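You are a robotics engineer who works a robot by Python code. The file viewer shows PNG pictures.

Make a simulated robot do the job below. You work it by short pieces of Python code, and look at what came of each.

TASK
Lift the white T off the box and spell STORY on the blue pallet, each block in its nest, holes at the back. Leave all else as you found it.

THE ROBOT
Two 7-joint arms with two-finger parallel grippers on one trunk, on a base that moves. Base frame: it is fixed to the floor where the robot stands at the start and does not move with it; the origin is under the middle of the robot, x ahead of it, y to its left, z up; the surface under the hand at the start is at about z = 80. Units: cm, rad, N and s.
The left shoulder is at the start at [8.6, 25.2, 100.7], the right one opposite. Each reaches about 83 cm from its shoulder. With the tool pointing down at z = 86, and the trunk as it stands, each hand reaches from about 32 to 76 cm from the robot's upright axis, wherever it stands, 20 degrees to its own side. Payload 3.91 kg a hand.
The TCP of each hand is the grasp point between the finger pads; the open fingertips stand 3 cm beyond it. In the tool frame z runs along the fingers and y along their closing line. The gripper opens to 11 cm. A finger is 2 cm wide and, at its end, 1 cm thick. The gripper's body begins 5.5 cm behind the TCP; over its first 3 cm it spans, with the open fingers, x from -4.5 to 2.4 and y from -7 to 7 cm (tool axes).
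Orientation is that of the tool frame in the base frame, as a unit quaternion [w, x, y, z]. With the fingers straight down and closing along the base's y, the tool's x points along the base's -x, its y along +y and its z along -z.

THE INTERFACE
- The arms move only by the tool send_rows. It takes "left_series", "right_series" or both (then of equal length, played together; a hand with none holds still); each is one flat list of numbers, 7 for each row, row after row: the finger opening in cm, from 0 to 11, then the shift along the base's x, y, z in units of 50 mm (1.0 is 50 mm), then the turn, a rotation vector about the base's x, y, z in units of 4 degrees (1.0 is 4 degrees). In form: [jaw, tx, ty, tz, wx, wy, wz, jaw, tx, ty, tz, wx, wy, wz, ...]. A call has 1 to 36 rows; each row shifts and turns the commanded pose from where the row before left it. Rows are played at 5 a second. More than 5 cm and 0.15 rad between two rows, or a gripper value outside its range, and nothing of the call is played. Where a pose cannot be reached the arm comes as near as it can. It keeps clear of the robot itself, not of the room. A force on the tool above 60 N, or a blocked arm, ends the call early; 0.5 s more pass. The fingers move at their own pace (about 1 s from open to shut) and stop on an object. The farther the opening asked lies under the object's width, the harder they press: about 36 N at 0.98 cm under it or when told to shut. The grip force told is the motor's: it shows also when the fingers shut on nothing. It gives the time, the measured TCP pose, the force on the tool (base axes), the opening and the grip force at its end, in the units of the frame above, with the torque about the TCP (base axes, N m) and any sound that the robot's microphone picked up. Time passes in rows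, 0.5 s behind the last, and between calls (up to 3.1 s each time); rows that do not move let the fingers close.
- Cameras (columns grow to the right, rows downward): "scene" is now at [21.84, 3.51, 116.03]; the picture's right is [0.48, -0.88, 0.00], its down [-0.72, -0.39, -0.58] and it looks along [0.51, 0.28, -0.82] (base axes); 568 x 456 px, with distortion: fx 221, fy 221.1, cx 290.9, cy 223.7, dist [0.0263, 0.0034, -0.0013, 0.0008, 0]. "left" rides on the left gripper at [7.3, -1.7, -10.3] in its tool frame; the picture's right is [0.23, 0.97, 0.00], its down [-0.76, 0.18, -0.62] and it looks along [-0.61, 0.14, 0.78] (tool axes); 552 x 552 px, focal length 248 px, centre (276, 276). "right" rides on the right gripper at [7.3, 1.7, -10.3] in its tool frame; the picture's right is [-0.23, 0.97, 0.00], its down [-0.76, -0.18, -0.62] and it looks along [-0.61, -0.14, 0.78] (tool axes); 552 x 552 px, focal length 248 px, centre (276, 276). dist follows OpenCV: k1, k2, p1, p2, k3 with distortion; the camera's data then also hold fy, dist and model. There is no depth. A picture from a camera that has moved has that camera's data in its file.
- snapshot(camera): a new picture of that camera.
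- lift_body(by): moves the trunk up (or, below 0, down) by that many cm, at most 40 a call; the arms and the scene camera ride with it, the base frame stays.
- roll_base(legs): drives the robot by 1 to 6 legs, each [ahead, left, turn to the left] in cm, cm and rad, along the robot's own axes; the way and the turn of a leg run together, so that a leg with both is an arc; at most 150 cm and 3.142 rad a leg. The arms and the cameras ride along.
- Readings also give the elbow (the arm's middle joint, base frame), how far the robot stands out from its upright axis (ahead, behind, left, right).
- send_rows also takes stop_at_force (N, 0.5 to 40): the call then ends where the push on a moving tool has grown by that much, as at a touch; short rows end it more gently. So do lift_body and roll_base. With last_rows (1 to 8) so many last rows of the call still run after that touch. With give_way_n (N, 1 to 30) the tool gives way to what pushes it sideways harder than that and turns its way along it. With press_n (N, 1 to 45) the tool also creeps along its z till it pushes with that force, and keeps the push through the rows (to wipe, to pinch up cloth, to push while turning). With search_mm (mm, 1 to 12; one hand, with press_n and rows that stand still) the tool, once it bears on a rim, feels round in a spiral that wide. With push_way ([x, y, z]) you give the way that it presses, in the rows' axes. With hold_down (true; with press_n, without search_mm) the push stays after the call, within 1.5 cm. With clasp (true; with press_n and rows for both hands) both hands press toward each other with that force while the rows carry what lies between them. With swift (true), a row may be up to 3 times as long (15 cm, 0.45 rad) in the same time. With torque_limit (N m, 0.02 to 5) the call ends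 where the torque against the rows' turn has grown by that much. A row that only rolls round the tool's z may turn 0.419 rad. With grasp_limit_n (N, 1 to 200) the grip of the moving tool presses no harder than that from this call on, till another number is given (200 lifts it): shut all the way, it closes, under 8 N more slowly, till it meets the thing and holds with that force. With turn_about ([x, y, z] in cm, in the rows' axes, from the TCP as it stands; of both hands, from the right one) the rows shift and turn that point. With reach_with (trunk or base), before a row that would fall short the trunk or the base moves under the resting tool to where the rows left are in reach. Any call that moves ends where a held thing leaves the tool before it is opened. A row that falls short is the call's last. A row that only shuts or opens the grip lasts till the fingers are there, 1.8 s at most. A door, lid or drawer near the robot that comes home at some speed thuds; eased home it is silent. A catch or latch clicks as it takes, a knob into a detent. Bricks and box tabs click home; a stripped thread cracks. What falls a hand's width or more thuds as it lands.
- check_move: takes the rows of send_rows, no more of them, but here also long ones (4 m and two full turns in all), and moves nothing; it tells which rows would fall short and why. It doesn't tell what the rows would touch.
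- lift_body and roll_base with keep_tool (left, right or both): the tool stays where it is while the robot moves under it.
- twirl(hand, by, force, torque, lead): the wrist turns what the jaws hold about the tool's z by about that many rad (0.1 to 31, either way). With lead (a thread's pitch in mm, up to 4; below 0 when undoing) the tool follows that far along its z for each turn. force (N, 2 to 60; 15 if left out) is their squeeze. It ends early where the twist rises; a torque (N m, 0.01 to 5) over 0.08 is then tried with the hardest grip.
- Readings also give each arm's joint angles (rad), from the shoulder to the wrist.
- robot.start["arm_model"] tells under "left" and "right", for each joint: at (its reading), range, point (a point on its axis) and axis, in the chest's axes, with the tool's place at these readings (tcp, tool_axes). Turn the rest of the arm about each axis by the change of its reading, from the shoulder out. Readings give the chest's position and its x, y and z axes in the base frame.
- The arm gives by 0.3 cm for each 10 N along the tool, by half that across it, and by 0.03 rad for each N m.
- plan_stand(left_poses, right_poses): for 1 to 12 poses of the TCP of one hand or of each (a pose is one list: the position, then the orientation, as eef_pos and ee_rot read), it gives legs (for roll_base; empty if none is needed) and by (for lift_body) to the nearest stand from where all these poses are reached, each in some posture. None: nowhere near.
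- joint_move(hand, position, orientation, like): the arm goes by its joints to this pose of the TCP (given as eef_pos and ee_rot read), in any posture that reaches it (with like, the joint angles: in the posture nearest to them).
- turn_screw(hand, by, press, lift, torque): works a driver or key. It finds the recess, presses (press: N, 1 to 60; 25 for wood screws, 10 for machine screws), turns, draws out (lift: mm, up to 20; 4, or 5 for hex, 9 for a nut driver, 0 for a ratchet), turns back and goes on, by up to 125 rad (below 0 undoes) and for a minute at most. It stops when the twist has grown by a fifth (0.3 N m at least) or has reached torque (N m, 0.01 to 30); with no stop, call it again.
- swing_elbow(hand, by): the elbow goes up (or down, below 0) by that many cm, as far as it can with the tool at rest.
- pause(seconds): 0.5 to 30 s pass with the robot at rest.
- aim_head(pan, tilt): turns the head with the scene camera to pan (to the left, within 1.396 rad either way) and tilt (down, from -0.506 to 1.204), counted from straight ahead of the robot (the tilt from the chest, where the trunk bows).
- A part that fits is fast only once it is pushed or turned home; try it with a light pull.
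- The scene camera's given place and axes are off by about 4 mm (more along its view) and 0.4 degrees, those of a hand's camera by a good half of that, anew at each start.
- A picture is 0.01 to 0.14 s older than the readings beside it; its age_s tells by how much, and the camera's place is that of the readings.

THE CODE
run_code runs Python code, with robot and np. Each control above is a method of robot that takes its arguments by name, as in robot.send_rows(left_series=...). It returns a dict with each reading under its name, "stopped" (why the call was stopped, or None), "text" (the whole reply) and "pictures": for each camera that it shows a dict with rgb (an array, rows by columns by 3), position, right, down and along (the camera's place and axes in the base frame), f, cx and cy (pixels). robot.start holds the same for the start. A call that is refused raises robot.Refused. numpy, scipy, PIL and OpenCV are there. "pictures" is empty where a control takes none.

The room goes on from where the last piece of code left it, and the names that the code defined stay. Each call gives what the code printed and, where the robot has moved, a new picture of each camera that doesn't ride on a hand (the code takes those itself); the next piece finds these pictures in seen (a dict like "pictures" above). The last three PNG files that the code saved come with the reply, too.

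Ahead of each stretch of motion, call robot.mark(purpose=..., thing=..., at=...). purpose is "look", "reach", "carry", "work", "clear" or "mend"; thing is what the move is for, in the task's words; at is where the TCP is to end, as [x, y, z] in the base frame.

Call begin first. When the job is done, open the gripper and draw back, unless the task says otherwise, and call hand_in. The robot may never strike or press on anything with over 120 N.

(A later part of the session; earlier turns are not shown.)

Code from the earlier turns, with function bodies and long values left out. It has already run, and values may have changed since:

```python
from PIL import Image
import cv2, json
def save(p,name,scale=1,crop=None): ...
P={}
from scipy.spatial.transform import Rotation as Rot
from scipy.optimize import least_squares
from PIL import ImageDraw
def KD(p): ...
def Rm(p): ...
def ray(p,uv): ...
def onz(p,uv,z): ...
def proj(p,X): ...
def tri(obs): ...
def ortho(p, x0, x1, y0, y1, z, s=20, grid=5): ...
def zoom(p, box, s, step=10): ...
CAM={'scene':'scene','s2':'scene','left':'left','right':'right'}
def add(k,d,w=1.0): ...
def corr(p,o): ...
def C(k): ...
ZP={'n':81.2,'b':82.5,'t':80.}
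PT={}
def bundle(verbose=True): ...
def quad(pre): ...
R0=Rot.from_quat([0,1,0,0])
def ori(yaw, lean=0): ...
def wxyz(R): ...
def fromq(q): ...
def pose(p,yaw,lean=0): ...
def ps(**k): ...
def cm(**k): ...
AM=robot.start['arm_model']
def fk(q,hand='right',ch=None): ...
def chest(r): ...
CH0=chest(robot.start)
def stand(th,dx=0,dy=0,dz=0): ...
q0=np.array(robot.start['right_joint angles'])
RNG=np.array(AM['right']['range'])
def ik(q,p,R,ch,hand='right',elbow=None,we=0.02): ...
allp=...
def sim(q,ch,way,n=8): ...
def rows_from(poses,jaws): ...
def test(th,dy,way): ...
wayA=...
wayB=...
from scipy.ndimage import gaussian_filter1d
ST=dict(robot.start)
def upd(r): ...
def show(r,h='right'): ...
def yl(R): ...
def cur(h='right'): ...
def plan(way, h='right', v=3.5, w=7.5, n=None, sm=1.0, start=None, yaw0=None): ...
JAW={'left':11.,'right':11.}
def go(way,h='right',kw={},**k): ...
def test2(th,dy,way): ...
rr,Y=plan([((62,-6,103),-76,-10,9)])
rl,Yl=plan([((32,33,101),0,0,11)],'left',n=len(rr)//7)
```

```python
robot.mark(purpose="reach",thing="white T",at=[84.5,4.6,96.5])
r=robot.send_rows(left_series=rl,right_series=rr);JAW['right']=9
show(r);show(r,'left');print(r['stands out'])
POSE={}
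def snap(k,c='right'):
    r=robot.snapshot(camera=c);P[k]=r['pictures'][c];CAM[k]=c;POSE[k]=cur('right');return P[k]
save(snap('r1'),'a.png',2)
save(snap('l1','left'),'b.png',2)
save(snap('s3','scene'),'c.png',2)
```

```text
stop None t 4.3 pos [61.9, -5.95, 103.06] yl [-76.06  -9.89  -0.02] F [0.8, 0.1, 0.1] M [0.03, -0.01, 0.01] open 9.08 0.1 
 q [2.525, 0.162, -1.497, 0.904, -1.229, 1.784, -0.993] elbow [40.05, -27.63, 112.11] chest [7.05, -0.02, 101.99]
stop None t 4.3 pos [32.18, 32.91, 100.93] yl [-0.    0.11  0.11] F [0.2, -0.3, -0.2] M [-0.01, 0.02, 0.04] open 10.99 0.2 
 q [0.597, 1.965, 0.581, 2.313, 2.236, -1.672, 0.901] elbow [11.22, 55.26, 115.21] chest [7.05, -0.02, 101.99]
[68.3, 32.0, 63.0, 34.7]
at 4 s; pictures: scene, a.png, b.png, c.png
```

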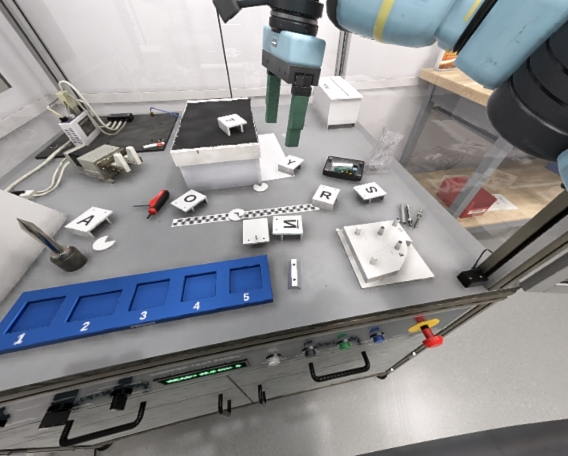

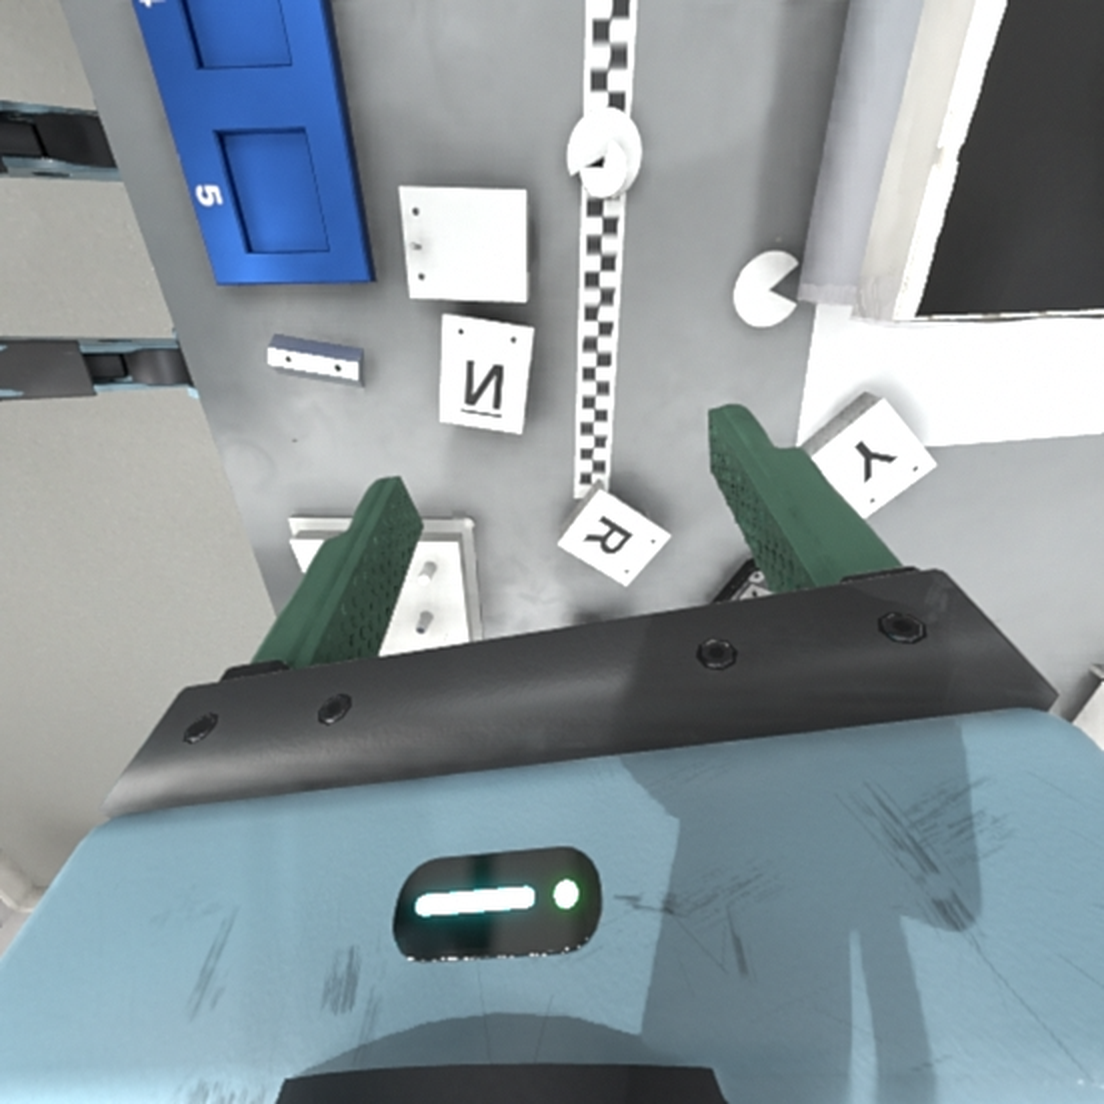

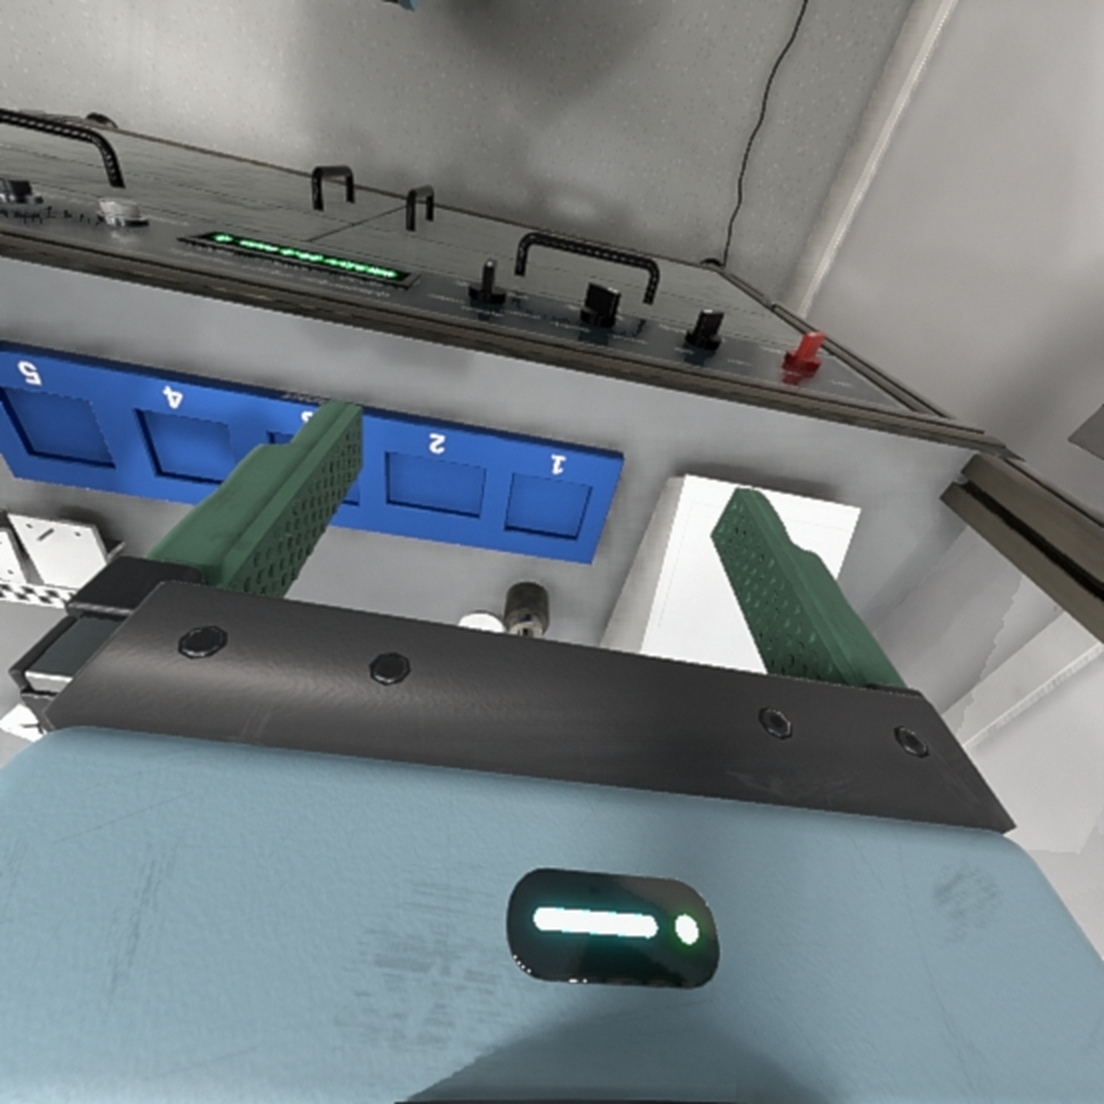

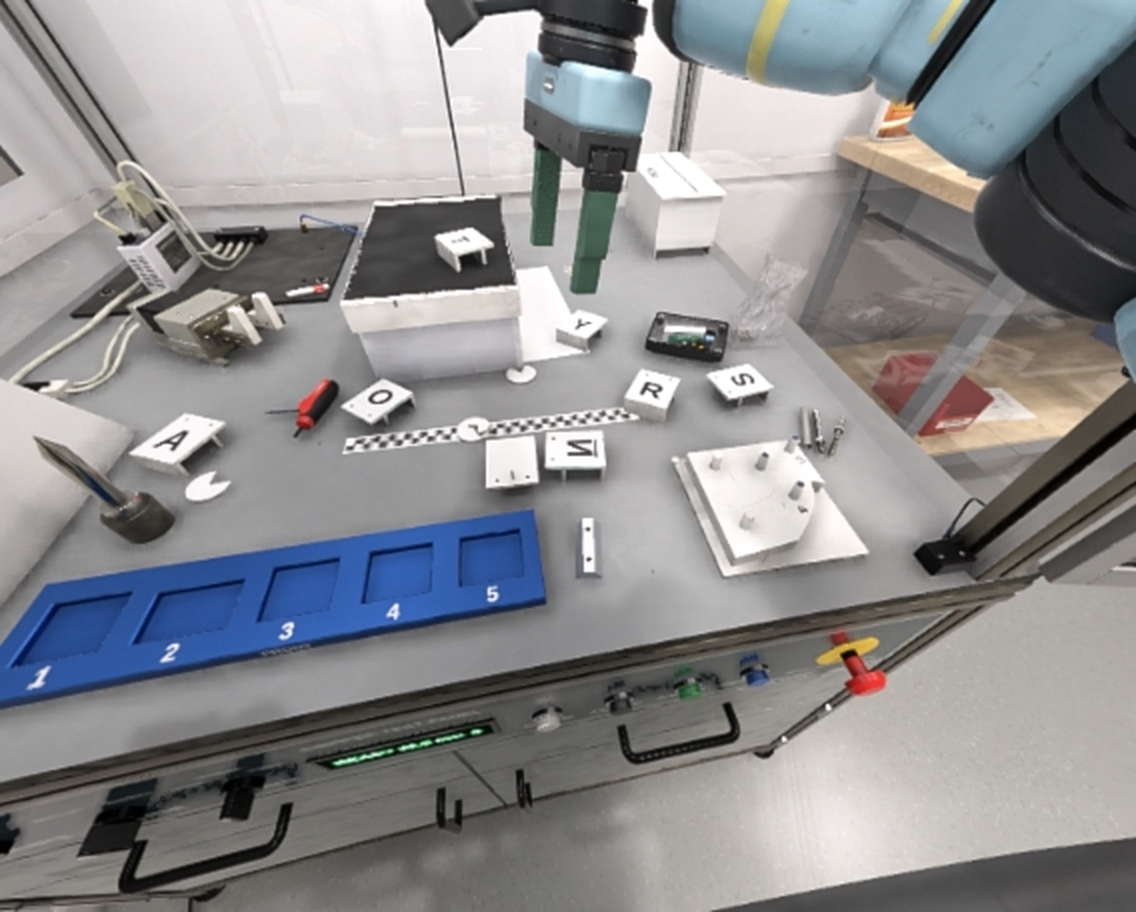

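```python
robot.mark(purpose="reach",thing="white T",at=[84.5,4.6,96.5])
r=robot.roll_base(legs=[[3.37,13.76,0.524]],keep_tool='right')
show(r);print(r['text'])
```

```text
stop None t 13.0 pos [61.94, -5.78, 103.05] yl [-75.83  -9.84  -0.25] F [-0.4, 0.1, -0.5] M [-0.03, 0.01, 0.01] open 9.08 0.1 
 q [2.642, 1.354, -1.459, 1.632, -1.264, 2.016, -0.895] elbow [43.37, -26.82, 105.24] chest [5.73, 17.68, 101.92]
time: 13.0
left_eef_pos: [11.02, 58.85, 100.99]
left_ee_rot: [0.0, -0.259, 0.966, 0.0]
left_wrist_force: [-0.1, 0.2, 0.2]
left_moment: [0.01, 0.0, 0.01]
left_opening: 10.99
left_finger_force: 0.1
left_joint angles: [0.597, 1.965, 0.581, 2.311, 2.236, -1.672, 0.901]
left_elbow: [-18.11, 67.69, 115.06]
right_eef_pos: [61.94, -5.78, 103.05]
right_ee_rot: [-0.069, 0.612, 0.786, 0.051]
right_wrist_force: [-0.4, 0.1, -0.5]
right_moment: [-0.03, 0.01, 0.01]
right_opening: 9.08
right_finger_force: 0.1
right_joint angles: [2.642, 1.354, -1.459, 1.632, -1.264, 2.016, -0.895]
right_elbow: [43.37, -26.82, 105.24]
trunk travel left (down, up): [-26.7, 24.8]
robot x, y, heading: [-0.22, 14.15, 0.529]
stands out: [50.1, 31.9, 63.1, 63.1]
chest position: [5.73, 17.68, 101.92]
chest axes: [[0.7065, 0.4075, -0.5786], [-0.4998, 0.8661, -0.0002], [0.5011, 0.2894, 0.8156]]
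head pan, tilt: [-0.15, 0.801]
at 13 s; pictures: scene
```

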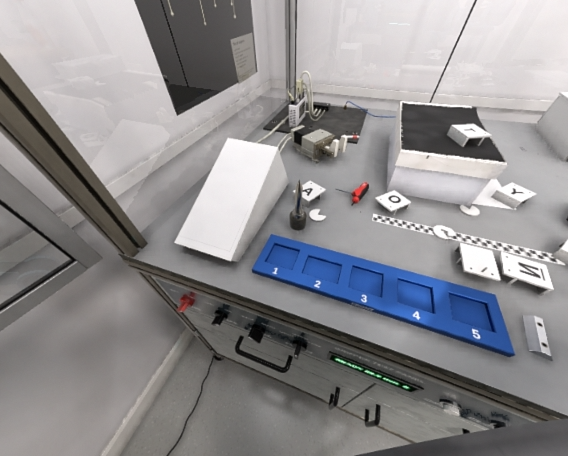

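```python
snap('s4','scene');snap('r2')
a=zoom(P['s3'],(205,100,265,150),11,5);b=zoom(P['s4'],(438,110,498,160),11,5)
def hcat(*ims):
    c=Image.new('RGB',(sum(i.width for i in ims),max(i.height for i in ims)));x=0
    for i in ims: c.paste(i,(x,0));x+=i.width
    return c
hcat(a,b).save('a.png')
zoom(P['s4'],(245,175,568,360),4).save('b.png')
zoom(P['r1'],(190,85,480,300),5).save('c.png')
```

```text
at 13 s; pictures: a.png, b.png, c.png
```

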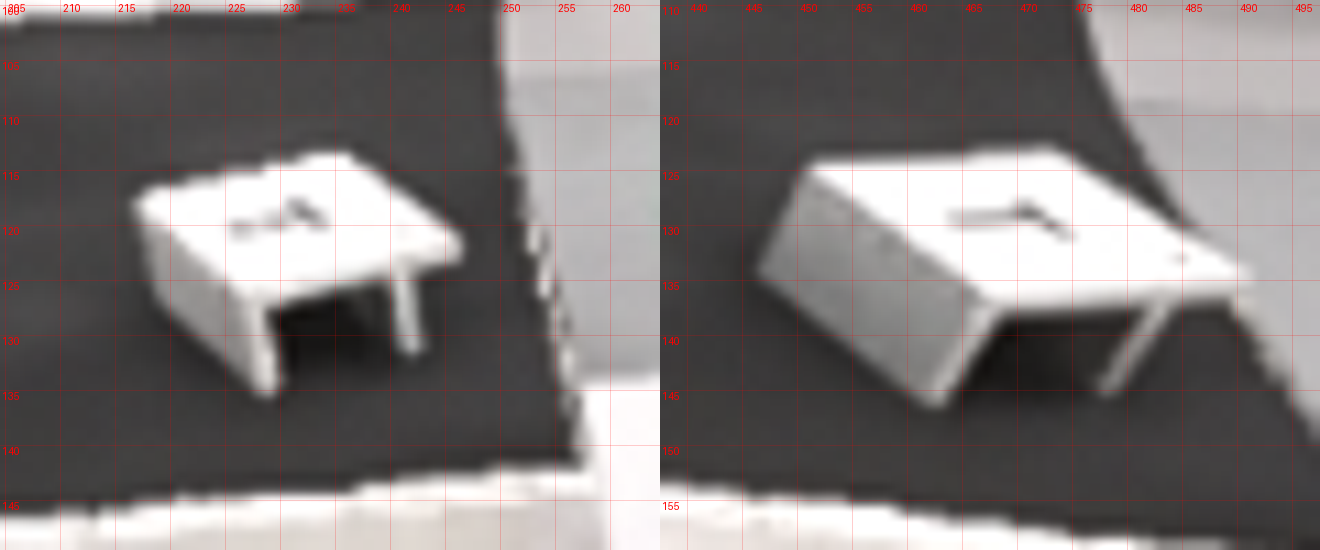

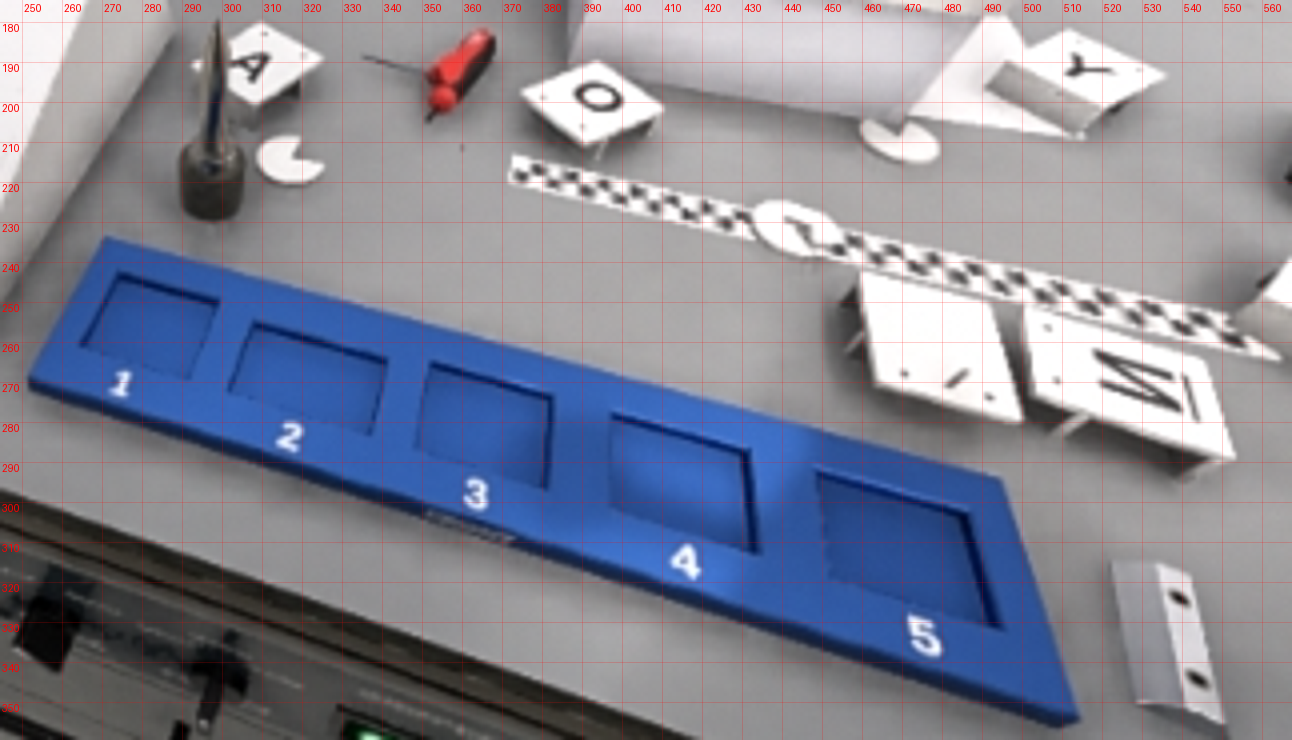

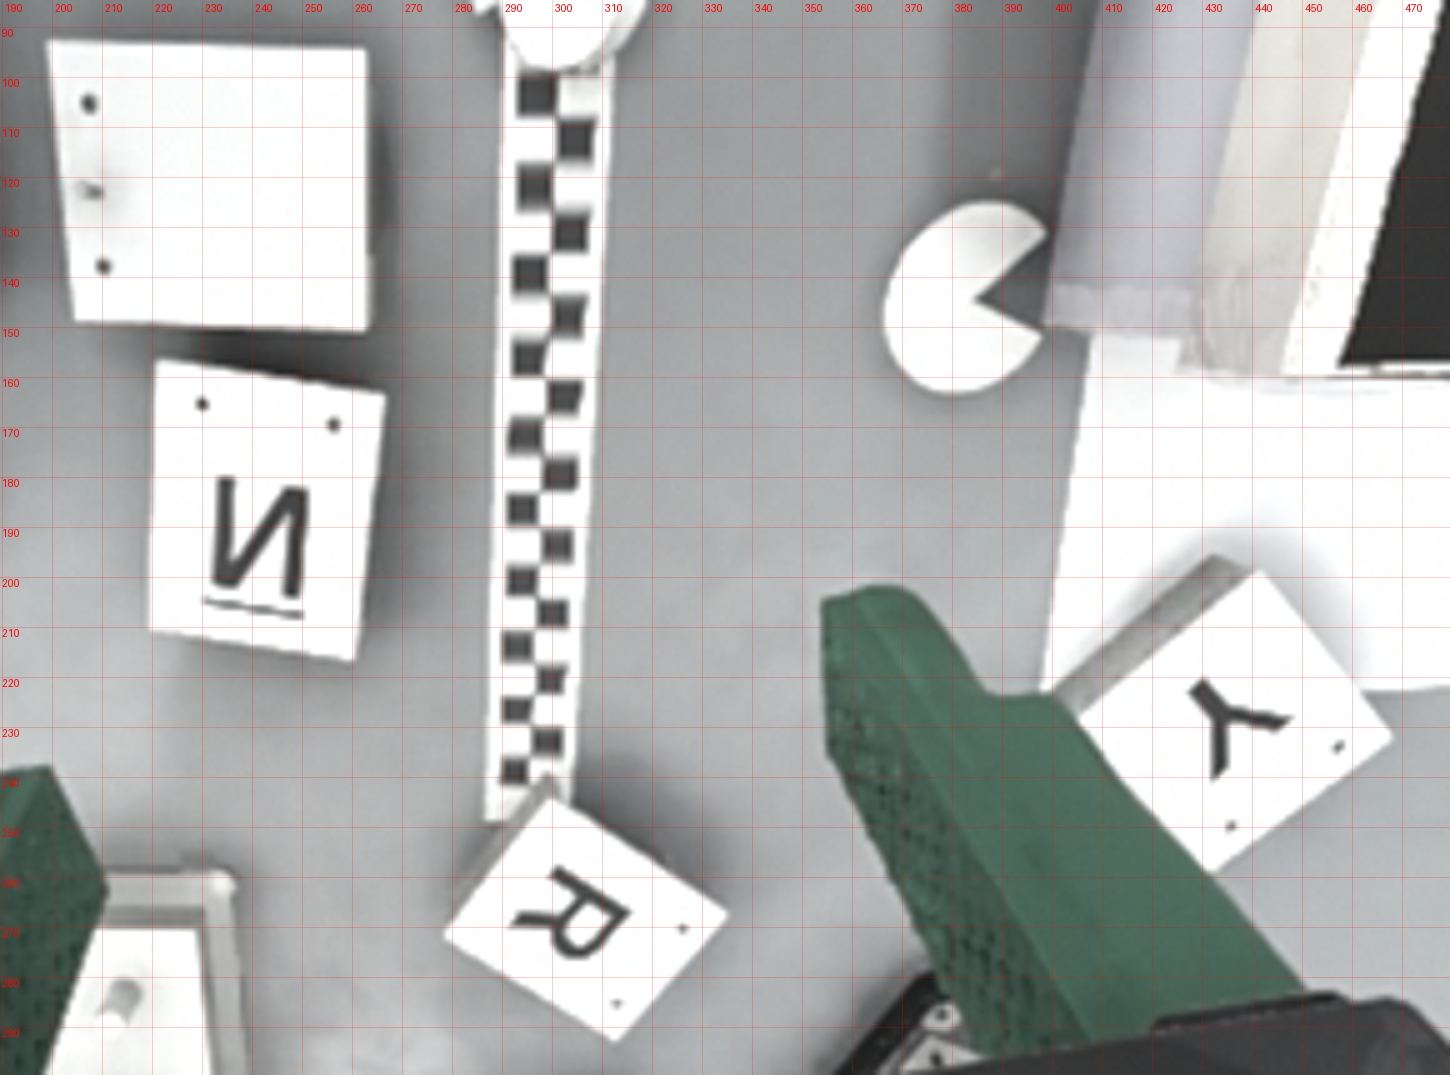

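```python
ZP.update(T=94.6,x=92.2)
add('s3',dict(TTFL=(217,117.3),TTFR=(226.7,125.7),TTBR=(246.3,121),TTBL=(235.5,113.7),xFL=(219,126.5),xFR=(228,135.5)))
add('s4',dict(TTFL=(451,124.6),TTFR=(466.5,136.5),TTBR=(491,134.5),TTBL=(473,123),xFL=(446.3,134.3),xFR=(461.5,146.7),
 n1BL=(273.7,242.3),n1BR=(299.5,249.3),n1FL=(264,261),n2BL=(307.7,254.8),n2BR=(341.5,264.3),n2FR=(337.7,283.5),n2FL=(301,272),n3BL=(351.7,264.7),n3BR=(383,273.5),n3FR=(382,297.3),n4BL=(397,277.3),n4BR=(432.5,286.7),n4FR=(435.3,313.5),n5BL=(448,291.3),n5BR=(487.3,302),n5FR=(496.5,332),npBL=(270.7,233.3),npBR=(494.7,294),npFR=(514.7,354),npFL=(251,268),
 bOBR=(374.3,197.5),bOBL=(390.7,210.7),bOFL=(410.7,201.5),bOFR=(393.7,189.3),bIh1=(491.8,273.7),bIh2=(470.5,267.8),bNh1=(508.7,269.4),bNh2=(506.3,256.3),bYFL=(495.7,189.5),bYFR=(519.5,201.5),bYBR=(536.3,193),bYBL=(512,181.7)))
add('r1',dict(bI2=(199,92.5),bI3=(262.8,94.2),bI4=(263.3,151),bI1=(204.3,148.7),bIh2=(207.3,105.2),bIh1=(210.3,137.8),bN2=(220.7,156.2),bN3=(266.8,163.3),bN4=(260.5,216.8),bN1=(219.3,210.6),bNh1=(230,165.3),bNh2=(256.2,169.5),
 bRFL=(299.5,243.6),bRFR=(278,271.7),bRBR=(312.5,293),bRBL=(335.5,267.4),bYFL=(441.7,198.3),bYBL=(468.5,232),tYFL=(432.5,195.5),tc1=(292.4,239),tc2=(299,232.8),tc3=(297,103.3)))
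bundle()
for q in ['np','n1','n2','n3','n4','n5','bS','bO','bR','bY','TT']: quad(q)
print(PT['xFL'],PT['xFR'],PT['TTFL'],PT['TTFR'])
print('spike',tri([(C('scene'),(225.5,111)),(C('s2'),(17,218)),(C('left'),(190,291)),(C('s4'),(299,179))]))
```

```text
rms px 0.2761219755437397 {'n': np.float64(81.61358845344056), 'b': np.float64(82.45791593486042), 't': np.float64(80.21660135430983), 'T': np.float64(94.28312084319911), 'x': np.float64(92.1277711049749)}
scene [0.51 0.03 0.16] [0.03 0.13 0.03]
left [-0.05  0.04 -0.03] [-0.05  0.07  0.06]
right [-0.07  0.12 -0.05] [ 0.15 -0.21  0.21]
np c [44.62 19.45 81.61] len 9.29 wid 40.76 yaw 2.1 / 2.2
n1 c [44.16 35.46 81.61] len 4.93 wid 5.58 yaw 2.3 / 1.9
n2 c [44.16 27.43 81.61] len 4.33 wid 6.68 yaw 2.5 / 1.9
n3 c [44.78 19.44 81.61] len 4.97 wid 5.57 yaw 2.4 / 1.9
n4 c [45.07 11.43 81.61] len 4.98 wid 5.59 yaw 2.5 / 1.9
n5 c [45.36  3.45 81.61] len 4.98 wid 5.61 yaw 1.8 / 2.3
bS c [ 65.65 -28.16  82.46] len 6.51 wid 5.27 yaw 102.0 / 101.8
bO c [68.56 16.85 82.46] len 6.46 wid 5.41 yaw 140.8 / 138.8
bR c [ 65.79 -16.9   82.46] len 6.46 wid 5.34 yaw -32.7 / -32.6
bY c [ 82.3  -10.39  82.46] len 6.42 wid 5.31 yaw -40.2 / -40.4
TT c [85.16  4.8  94.28] len 5.39 wid 6.30 yaw -64.1 / -64.5
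[86.38  8.56 92.13] [80.48  5.9  92.13] [86.88  8.56 94.28] [81.08  5.89 94.28]
spike (array([54.62, 36.06, 92.43]), [array([-0.3, -0.1]), array([ 0.4, -0.8]), array([-0. , -0.1]), array([-0.1,  0.5])])
at 13 s; pictures: none, as the robot has not moved
```

```python
# nest depth from left picture: inner bottom corner of nest 3 (back right)
for z in [81.2,81.0,80.8,80.6]: print(z,onz(C('left'),[(48,149.6),(115.3,157.3)],z)[:,:2].ravel(),PT['n3BR'][:2],PT['n2BR'][:2])
def tcp_for(c,top,yaw,lean,depth):
    z=ori(yaw,lean).as_matrix()[:,2]
    a=np.array([c[0],c[1],top-0.15]);tip=a+z*((depth-0.15)/-z[2])
    return tip-3*z
g=tcp_for((85.16,4.8),94.28,-154.3,-20,0.9);print(g)
robot.mark(purpose="reach",thing="white T",at=g.tolist())
r=go([(g+[-0.3,-0.1,4],-154.3,-20,8)])
save(snap('r3'),'a.png',2)
```

```text
81.2 [47.13 17.05 46.24 24.42] [47.37 16.76] [46.44 24.22]
81.0 [47.21 16.9  46.31 24.31] [47.37 16.76] [46.44 24.22]
80.8 [47.29 16.74 46.39 24.21] [47.37 16.76] [46.44 24.22]
80.6 [47.37 16.59 46.46 24.1 ] [47.37 16.76] [46.44 24.22]
[84.48  4.47 96.2 ]
stop None t 16.1 pos [84.06, 4.32, 100.06] yl [-154.18  -20.2     0.02] F [0.9, -0.1, -0.1] M [0.02, -0.01, 0.01] open 8.2 0.2 
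 q [2.494, 0.81, -1.559, 0.805, -1.602, 1.536, 0.065] elbow [51.21, -10.67, 108.27] chest [5.7, 17.64, 101.93]
at 16 s; pictures: scene, a.png
```

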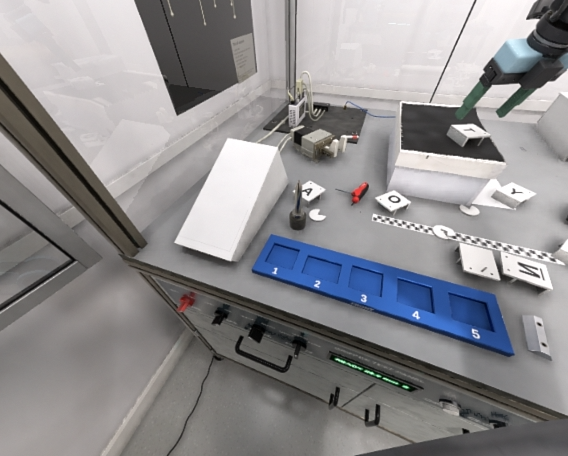

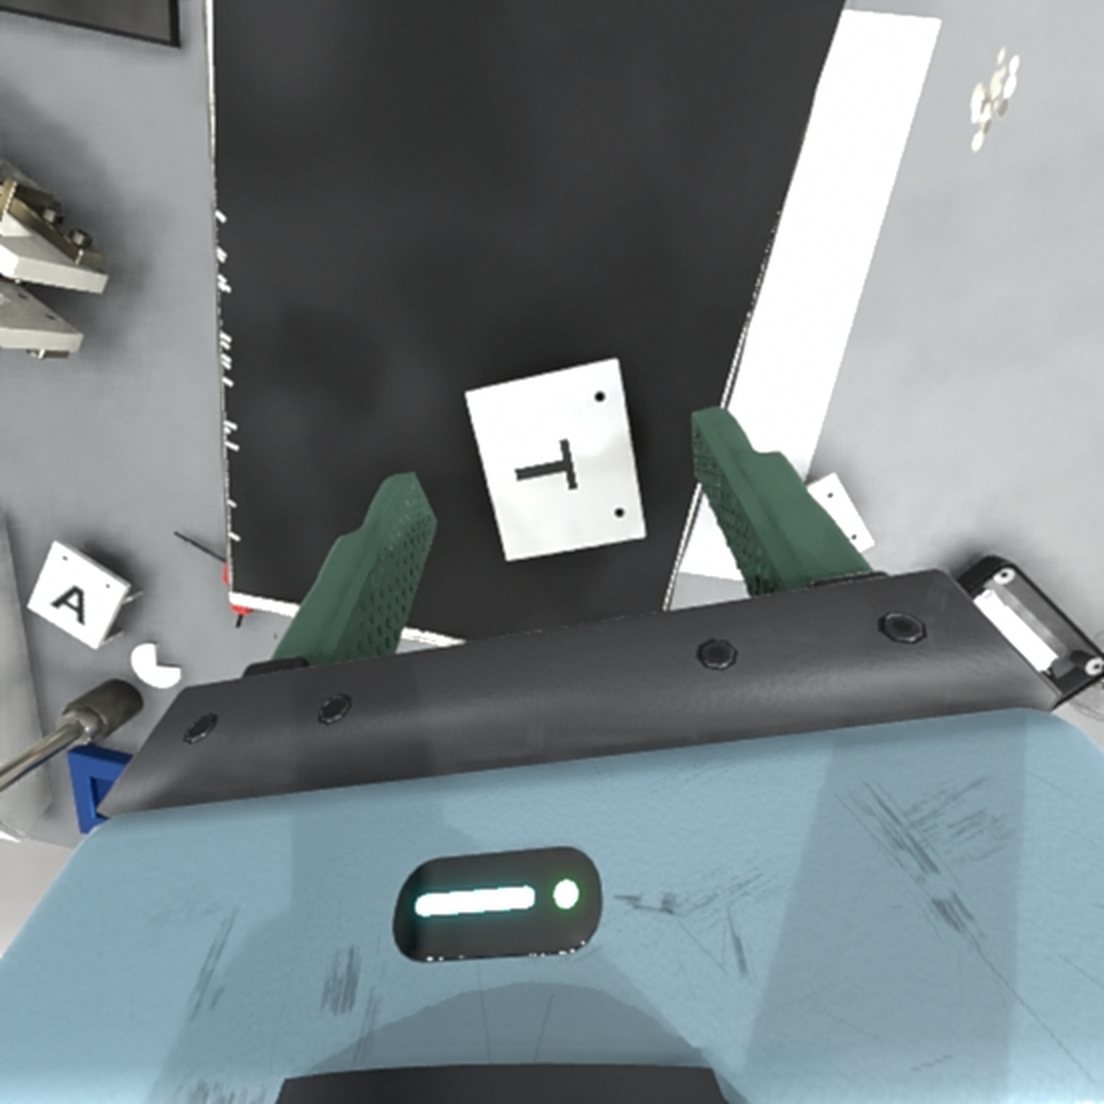

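```python
from scipy.ndimage import map_coordinates
def edge(p,a,b,t0=.12,t1=.88,w=3.5,sign=0,chan=None,n=40):
    g=p['rgb'].astype(float);g=g.mean(2) if chan is None else g[:,:,chan]
    a=np.array(a,float);b=np.array(b,float);d=(b-a)/np.linalg.norm(b-a);nn=np.array([-d[1],d[0]])
    s=np.arange(-w,w+.01,.1);pts=[]
    for t in np.linspace(t0,t1,n):
        c=a+(b-a)*t;q=c+s[:,None]*nn
        v=np.gradient(gaussian_filter1d(map_coordinates(g,[q[:,1],q[:,0]],order=1,mode='nearest'),6))
        v=np.abs(v) if sign==0 else v*sign
        pts.append(c+s[np.argmax(v)]*nn)
    pts=np.array(pts,np.float32)
    vx,vy,x,y=cv2.fitLine(pts,cv2.DIST_L1,0,.01,.01).ravel()
    return np.cross([x,y,1],[x+vx,y+vy,1])
def refine(p,cs,rng={},**k):
    cs=np.array(cs,float);m=cs.mean(0);L=[]
    for i in range(4):
        a,b=cs[i],cs[(i+1)%4];d=b-a;sg=np.sign(np.dot([-d[1],d[0]],m-a))
        L.append(edge(p,a,b,*rng.get(i,(.12,.88)),sign=sg,**k))
    out=[]
    for i in range(4):
        x=np.cross(L[i-1],L[i]);out.append(x[:2]/x[2])
    return np.array(out)
cs=refine(P['r3'],[(232.5,196),(308.5,179),(323,268),(252.5,280)]);print(cs)
add('r3',dict(zip(['TTFL','TTBL','TTBR','TTFR'],cs)),2)
add('r3',dict(npBL=(33,371),bYBL=(417,236.5),bYBR=(437,271.5)),.7)
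bundle();quad('TT');print([PT['TT'+s] for s in ['FL','BL','BR','FR']])
def toolpts(k,X):
    p,R=POSE[k];return p+R.apply(X)
def overlay(k,box,s,polys,step=10):
    im=zoom(P[k],box,s,step);d=ImageDraw.Draw(im)
    for X,col in polys:
        uv=(proj(C(k),X)-box[:2]+.5)*s
        d.line([tuple(u) for u in uv]+[tuple(uv[0])],fill=col,width=1)
    return im
def fingers(k,o): return [(toolpts(k,[(1,s*o/2,0),(1,s*o/2,3),(-1,s*o/2,3),(-1,s*o/2,0)]),'yellow') for s in(1,-1)]
def Q(pre): return np.array([PT[pre+s] for s in ['FL','BL','BR','FR']])
overlay('r3',(160,160,450,310),5,fingers('r3',8.2)+[(Q('TT'),'red'),(Q('bY'),'red')]).save('a.png')
```

```text
[[231.72 195.46]
 [308.55 178.27]
 [322.73 267.99]
 [253.08 280.21]]
rms px 0.31836965389668637 {'n': np.float64(81.61270207613407), 'b': np.float64(82.56669802668299), 't': np.float64(80.35891373063129), 'T': np.float64(94.46636236039483), 'x': np.float64(92.20502652688451)}
scene [0.51 0.04 0.14] [-0.03  0.05 -0.01]
left [-0.07  0.08 -0.02] [-0.02  0.13  0.01]
right [-0.06 -0.05 -0.14] [ 0.56 -0.09  0.19]
TT c [84.79  4.66 94.47] len 5.36 wid 6.35 yaw -64.3 / -64.4
[array([86.5 ,  8.45, 94.47]), array([88.81,  3.62, 94.47]), array([83.1 ,  0.88, 94.47]), array([80.76,  5.71, 94.47])]
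at 16 s; pictures: a.png
```

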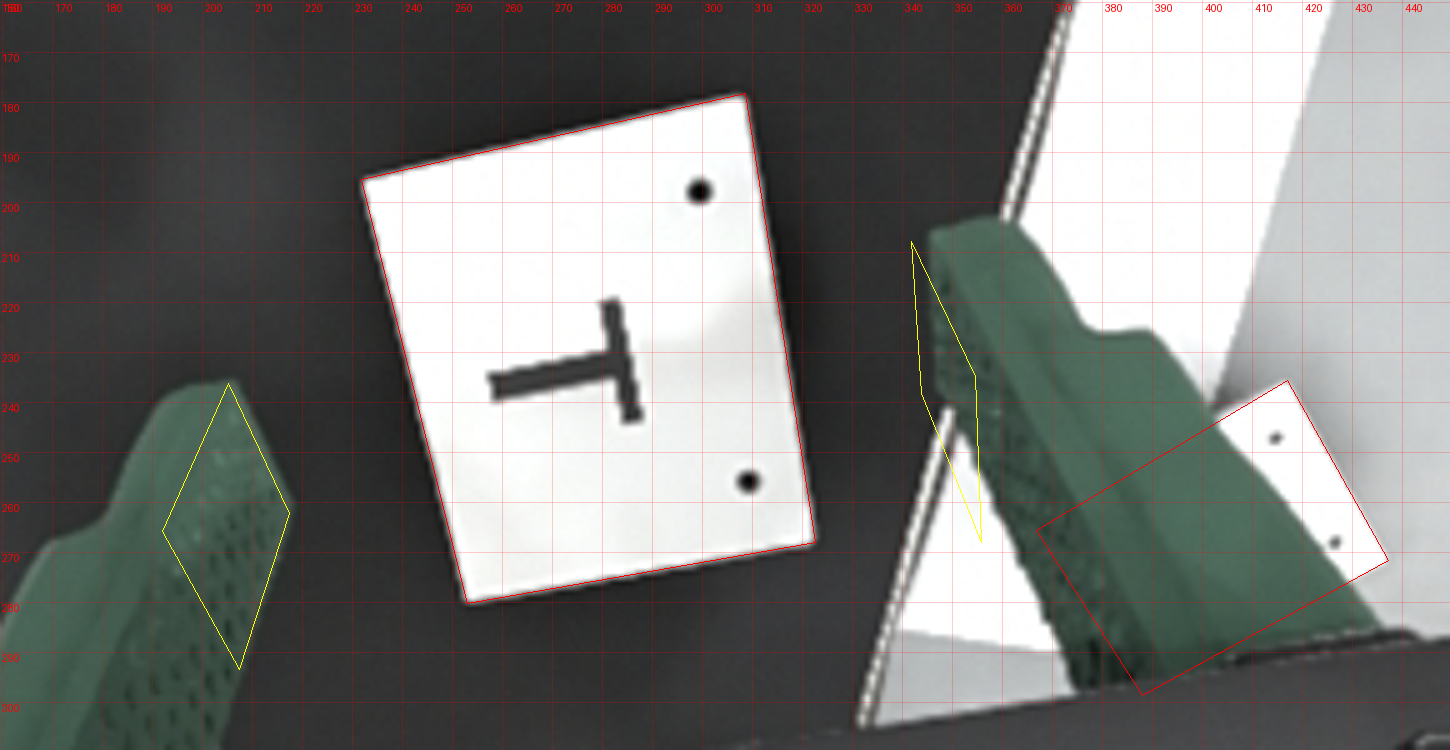

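```python
g=tcp_for((84.79,4.66),94.42,-154.35,-20,0.9);print(g)
robot.mark(purpose="reach",thing="white T",at=g.tolist())
rows,Y=plan([(g,-154.35,-20,6.8,1.8)])
rows+=[0,0,0,0,0,0,0]
r=robot.send_rows(right_series=rows,grasp_limit_n=20);JAW['right']=0;show(r)
snap('r4');snap('s5','scene')
hcat(overlay('r4',(170,150,400,330),4,[(Q('TT'),'red')]),zoom(P['s5'],(430,80,520,170),6,0)).save('a.png')
```

```text
[84.11  4.33 96.34]
stop None t 18.3 pos [84.14, 4.3, 96.42] yl [-154.57  -19.86   -0.12] F [0.4, 0.0, -0.3] M [-0.01, 0.03, -0.01] open 5.32 17.1 
 q [2.431, 0.853, -1.56, 0.887, -1.607, 1.48, 0.11] elbow [51.57, -11.72, 106.48] chest [5.7, 17.64, 101.93]
at 18 s; pictures: scene, a.png
```

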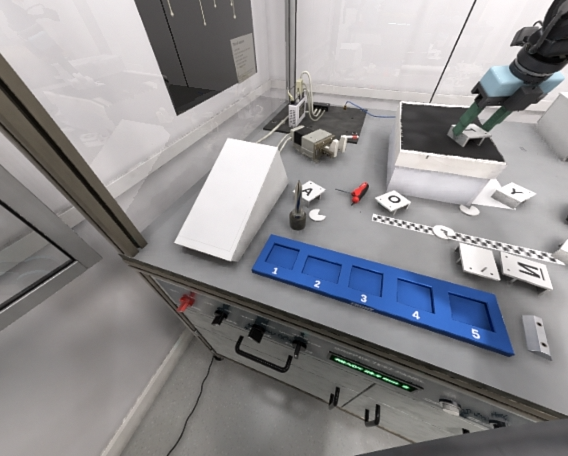

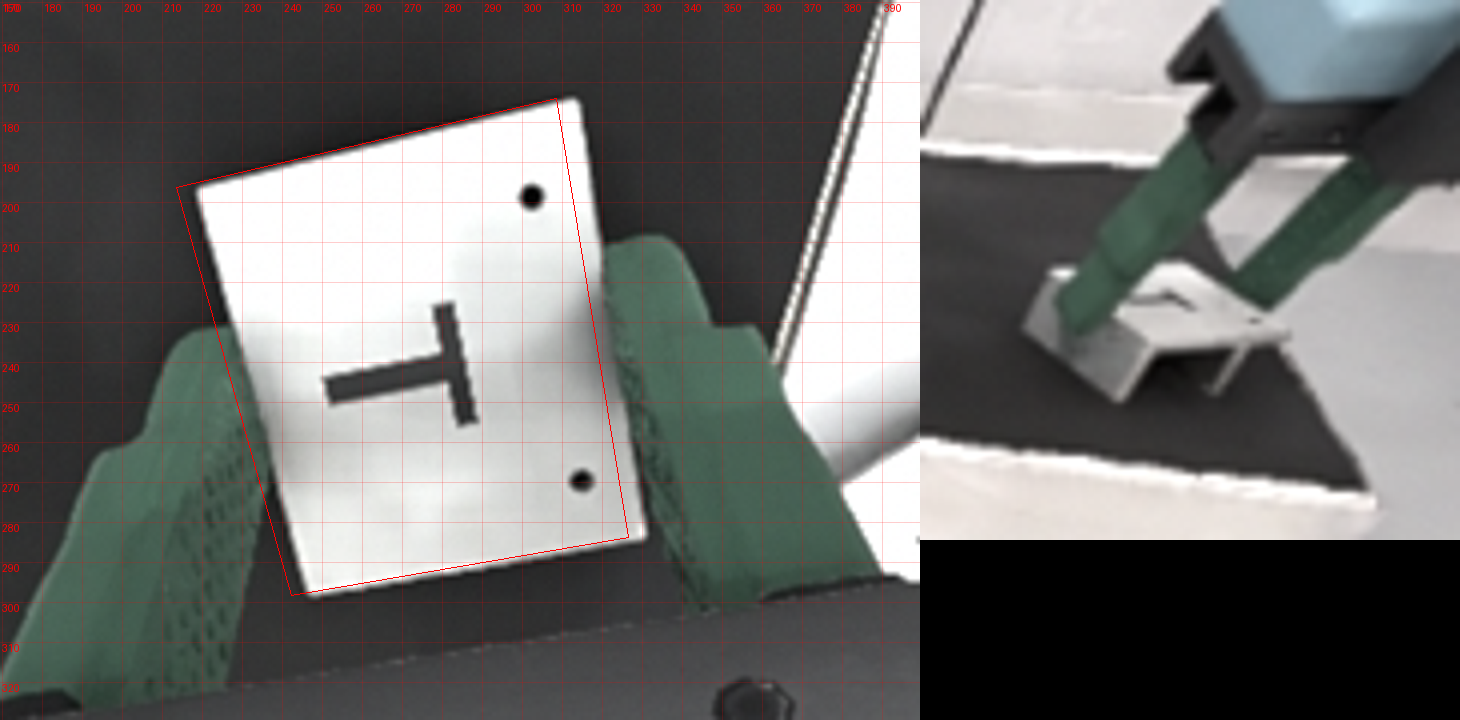

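```python
X=onz(C('s4'),[(461.5,146.7),(479,145.3)],ZP['x']);u=np.array([np.cos(np.radians(-64.3)),np.sin(np.radians(-64.3)),0]);print('rib span',(X[1]-X[0])@u)
X=onz(C('s3'),[(228,135.5),(243,131.5)],ZP['x']);print((X[1]-X[0])@u)
PY=2.1
U=np.array([np.cos(np.radians(PY)),np.sin(np.radians(PY)),0]);V=np.array([-U[1],U[0],0])
c=Q('n2').mean(0)+0.68*U
gp=tcp_for(c,83.2,PY-90,-19.9,0.85);print(gp)
p0=cur()[0]
robot.mark(purpose="carry",thing="white T",at=gp.tolist())
r=go([(p0+[-0.3,0,3.2],-154.5,-19.9,0,2.0),((68,13,98.5),-127,-19.9,0),(gp+[0.5,-.3,4],PY-90,-19.9,0),(gp+[0,0,1.6],PY-90,-19.9,0,1.6)])
snap('r5');snap('s6','scene')
overlay('r5',(60,0,500,340),3,[(Q(n),'red') for n in ['np','n1','n2','n3']],20).save('a.png')
zoom(P['s6'],(255,200,405,320),8).save('b.png')
```

```text
rib span 4.1550021015571454
4.187841398297366
[44.92 26.65 85.17]
stop None t 22.5 pos [44.97, 26.73, 86.81] yl [-87.36 -19.96   0.05] F [0.9, 0.0, -0.7] M [0.01, 0.02, 0.0] open 5.32 17.2 
 q [2.32, 0.803, -1.585, 2.182, -1.553, 1.25, 0.304] elbow [52.34, -9.75, 103.82] chest [5.74, 17.61, 101.71]
at 23 s; pictures: scene, a.png, b.png
```

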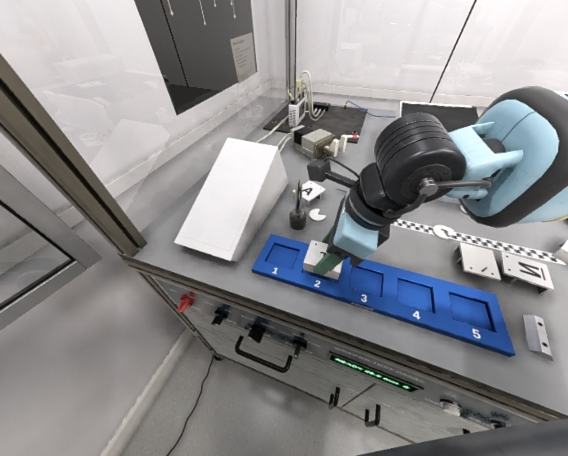

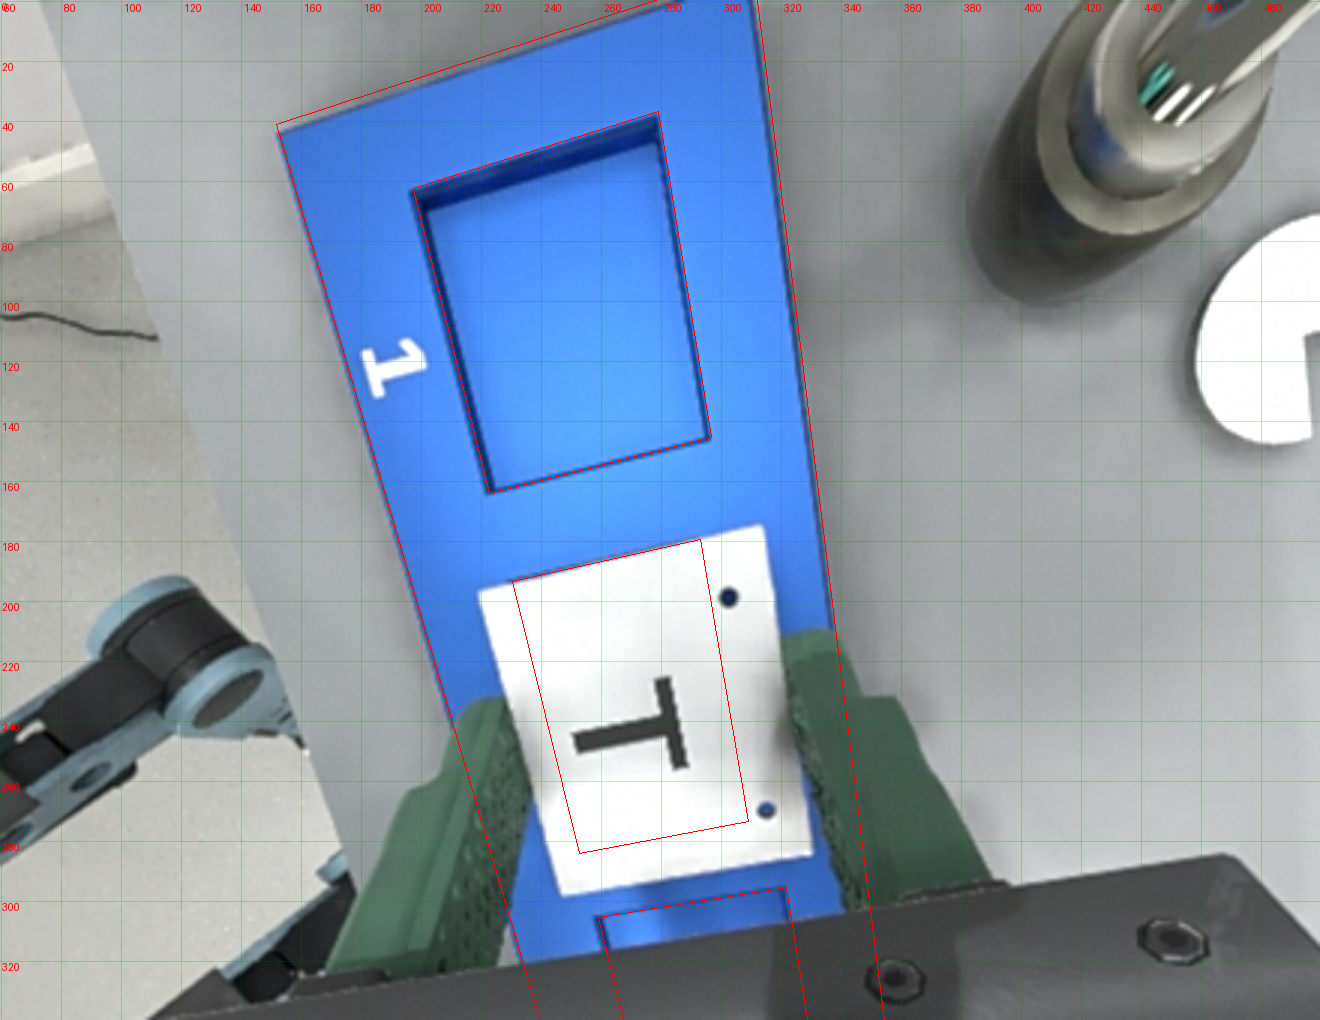

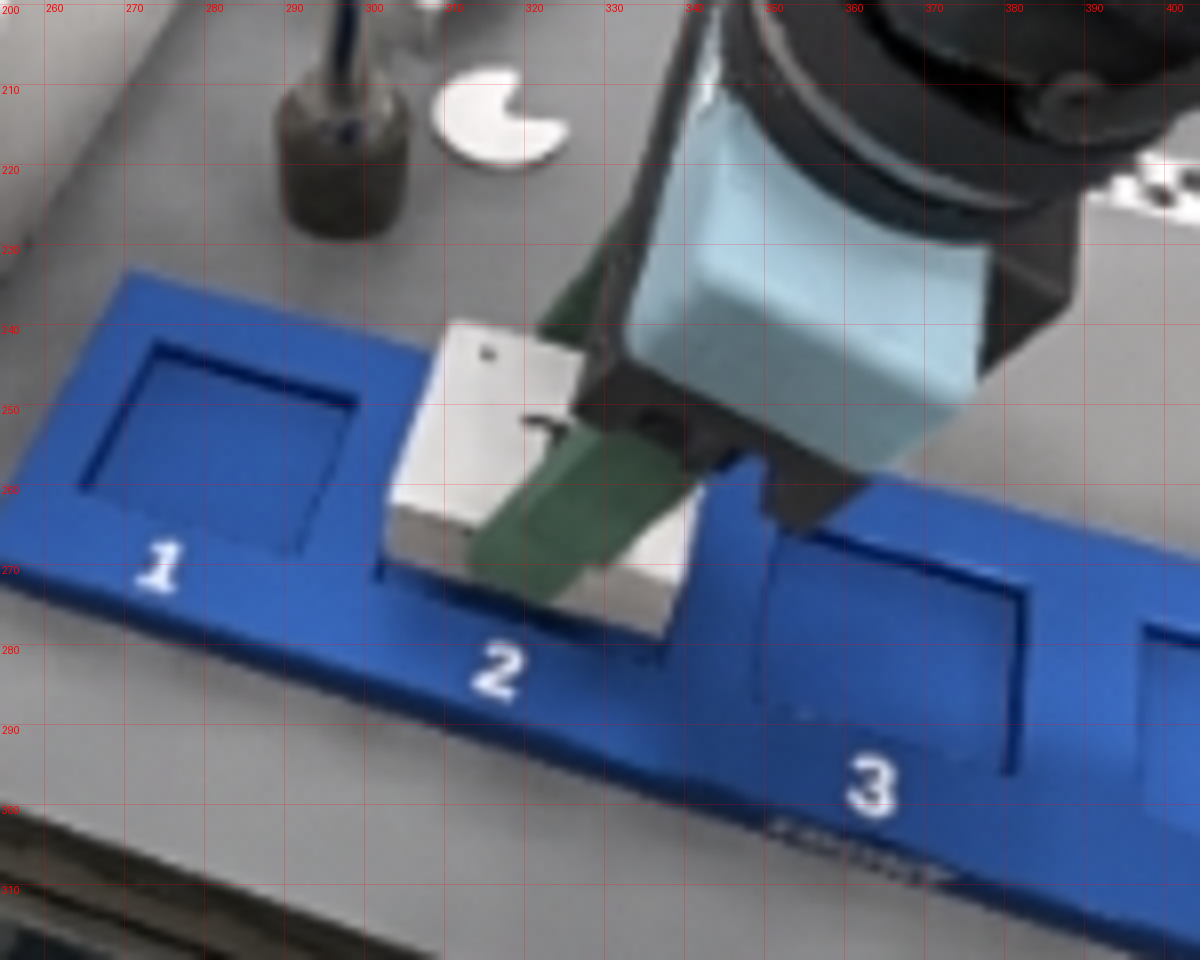

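```python
cs=refine(P['r5'],[(218.5,197),(313.5,174),(330.5,284.5),(246.5,298.5)],rng={1:(.05,.3),3:(.7,.95)},chan=0);print(cs)
print(refine(P['r4'],[(218.5,197),(313.5,174),(330.5,284.5),(246.5,298.5)],rng={1:(.05,.3),3:(.7,.95)},chan=0))
def rel(X,n):
    c=Q(n).mean(0);X=np.atleast_2d(X);return np.c_[(X-c)@U,(X-c)@V,X[:,2]]
print('nest',rel(Q('n2'),'n2'))
for z in [84.7,84.85]:
    print(z,rel(onz(C('r5'),cs,z),'n2'))
for i,uv in [(0,(303,262.3)),(1,(310.7,239.3)),(3,(339.7,272.7))]):
    X,e=tri([(C('r5'),cs[i]),(C('s6'),uv)]);print(rel(X,'n2'),e)
print('bottom',rel(onz(C('s6'),[(302.2,269),(337.5,279.5)],82.6),'n2'))
print(proj(C('s6'),Q('n2')))
a=overlay('r5',(185,25,315,175),5,[(Q(n),'red') for n in ['np','n1','n2','n3']]);b=overlay('r5',(205,165,355,325),5,[(Q(n),'red') for n in ['np','n1','n3']])
hcat(a,b).save('a.png')
overlay('s6',(255,225,395,305),9,[(Q(n),'red') for n in ['np','n1','n2','n3']]).save('b.png')
```

```text
Traceback (most recent call last):
  File "code22", line 9
    for i,uv in [(0,(303,262.3)),(1,(310.7,239.3)),(3,(339.7,272.7))]):
                                                                     ^
SyntaxError: unmatched ')'
at 23 s; pictures: none, as the robot has not moved
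```

```python
cs=refine(P['r5'],[(218.5,197),(313.5,174),(330.5,284.5),(246.5,298.5)],rng={1:(.05,.3),3:(.7,.95)},chan=0);print(cs)
print(refine(P['r4'],[(218.5,197),(313.5,174),(330.5,284.5),(246.5,298.5)],rng={1:(.05,.3),3:(.7,.95)},chan=0))
def rel(X,n):
    c=Q(n).mean(0);X=np.atleast_2d(X);return np.c_[(X-c)@U,(X-c)@V,X[:,2]]
print('nest',rel(Q('n2'),'n2'))
for z in [84.7,84.85]:
    print(z,rel(onz(C('r5'),cs,z),'n2'))
for i,uv in {0:(303,262.3),1:(310.7,239.3),3:(339.7,272.7)}.items():
    X,e=tri([(C('r5'),cs[i]),(C('s6'),uv)]);print(rel(X,'n2'),e)
print('bottom',rel(onz(C('s6'),[(302.2,269),(337.5,279.5)],82.6),'n2'))
print(proj(C('s6'),Q('n2')))
a=overlay('r5',(185,25,315,175),5,[(Q(n),'red') for n in ['np','n1','n2','n3']]);b=overlay('r5',(205,165,355,325),5,[(Q(n),'red') for n in ['np','n1','n3']])
hcat(a,b).save('a.png')
overlay('s6',(255,225,395,305),9,[(Q(n),'red') for n in ['np','n1','n2','n3']]).save('b.png')
```

```text
[[218.55 196.81]
 [313.78 174.21]
 [330.18 284.31]
 [246.59 298.45]]
[[218.22 196.47]
 [314.3  173.71]
 [329.39 284.58]
 [246.86 298.73]]
nest [[-2.15  3.35 81.61]
 [ 2.18  3.33 81.61]
 [ 2.16 -3.3  81.61]
 [-2.19 -3.38 81.61]]
84.7 [[-2.08  3.2  84.7 ]
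 [ 3.34  3.26 84.7 ]
 [ 3.35 -3.17 84.7 ]
 [-2.04 -3.21 84.7 ]]
84.85 [[-2.03  3.2  84.85]
 [ 3.33  3.25 84.85]
 [ 3.34 -3.11 84.85]
 [-1.99 -3.15 84.85]]
[[-2.06  3.16 84.75]] [array([0.3, 0.8]), array([-0.2, -0.1])]
[[ 3.33  3.25 84.85]] [array([-0. ,  0.1]), array([-0., -0.])]
[[-2.01 -3.23 84.75]] [array([0.3, 0.5]), array([-0.2,  0. ])]
bottom [[-2.05  3.18 82.6 ]
 [-2.04 -3.23 82.6 ]]
[[300.95 272.13]
 [307.67 254.07]
 [341.32 263.58]
 [337.35 283.36]]
at 23 s; pictures: a.png, b.png
```

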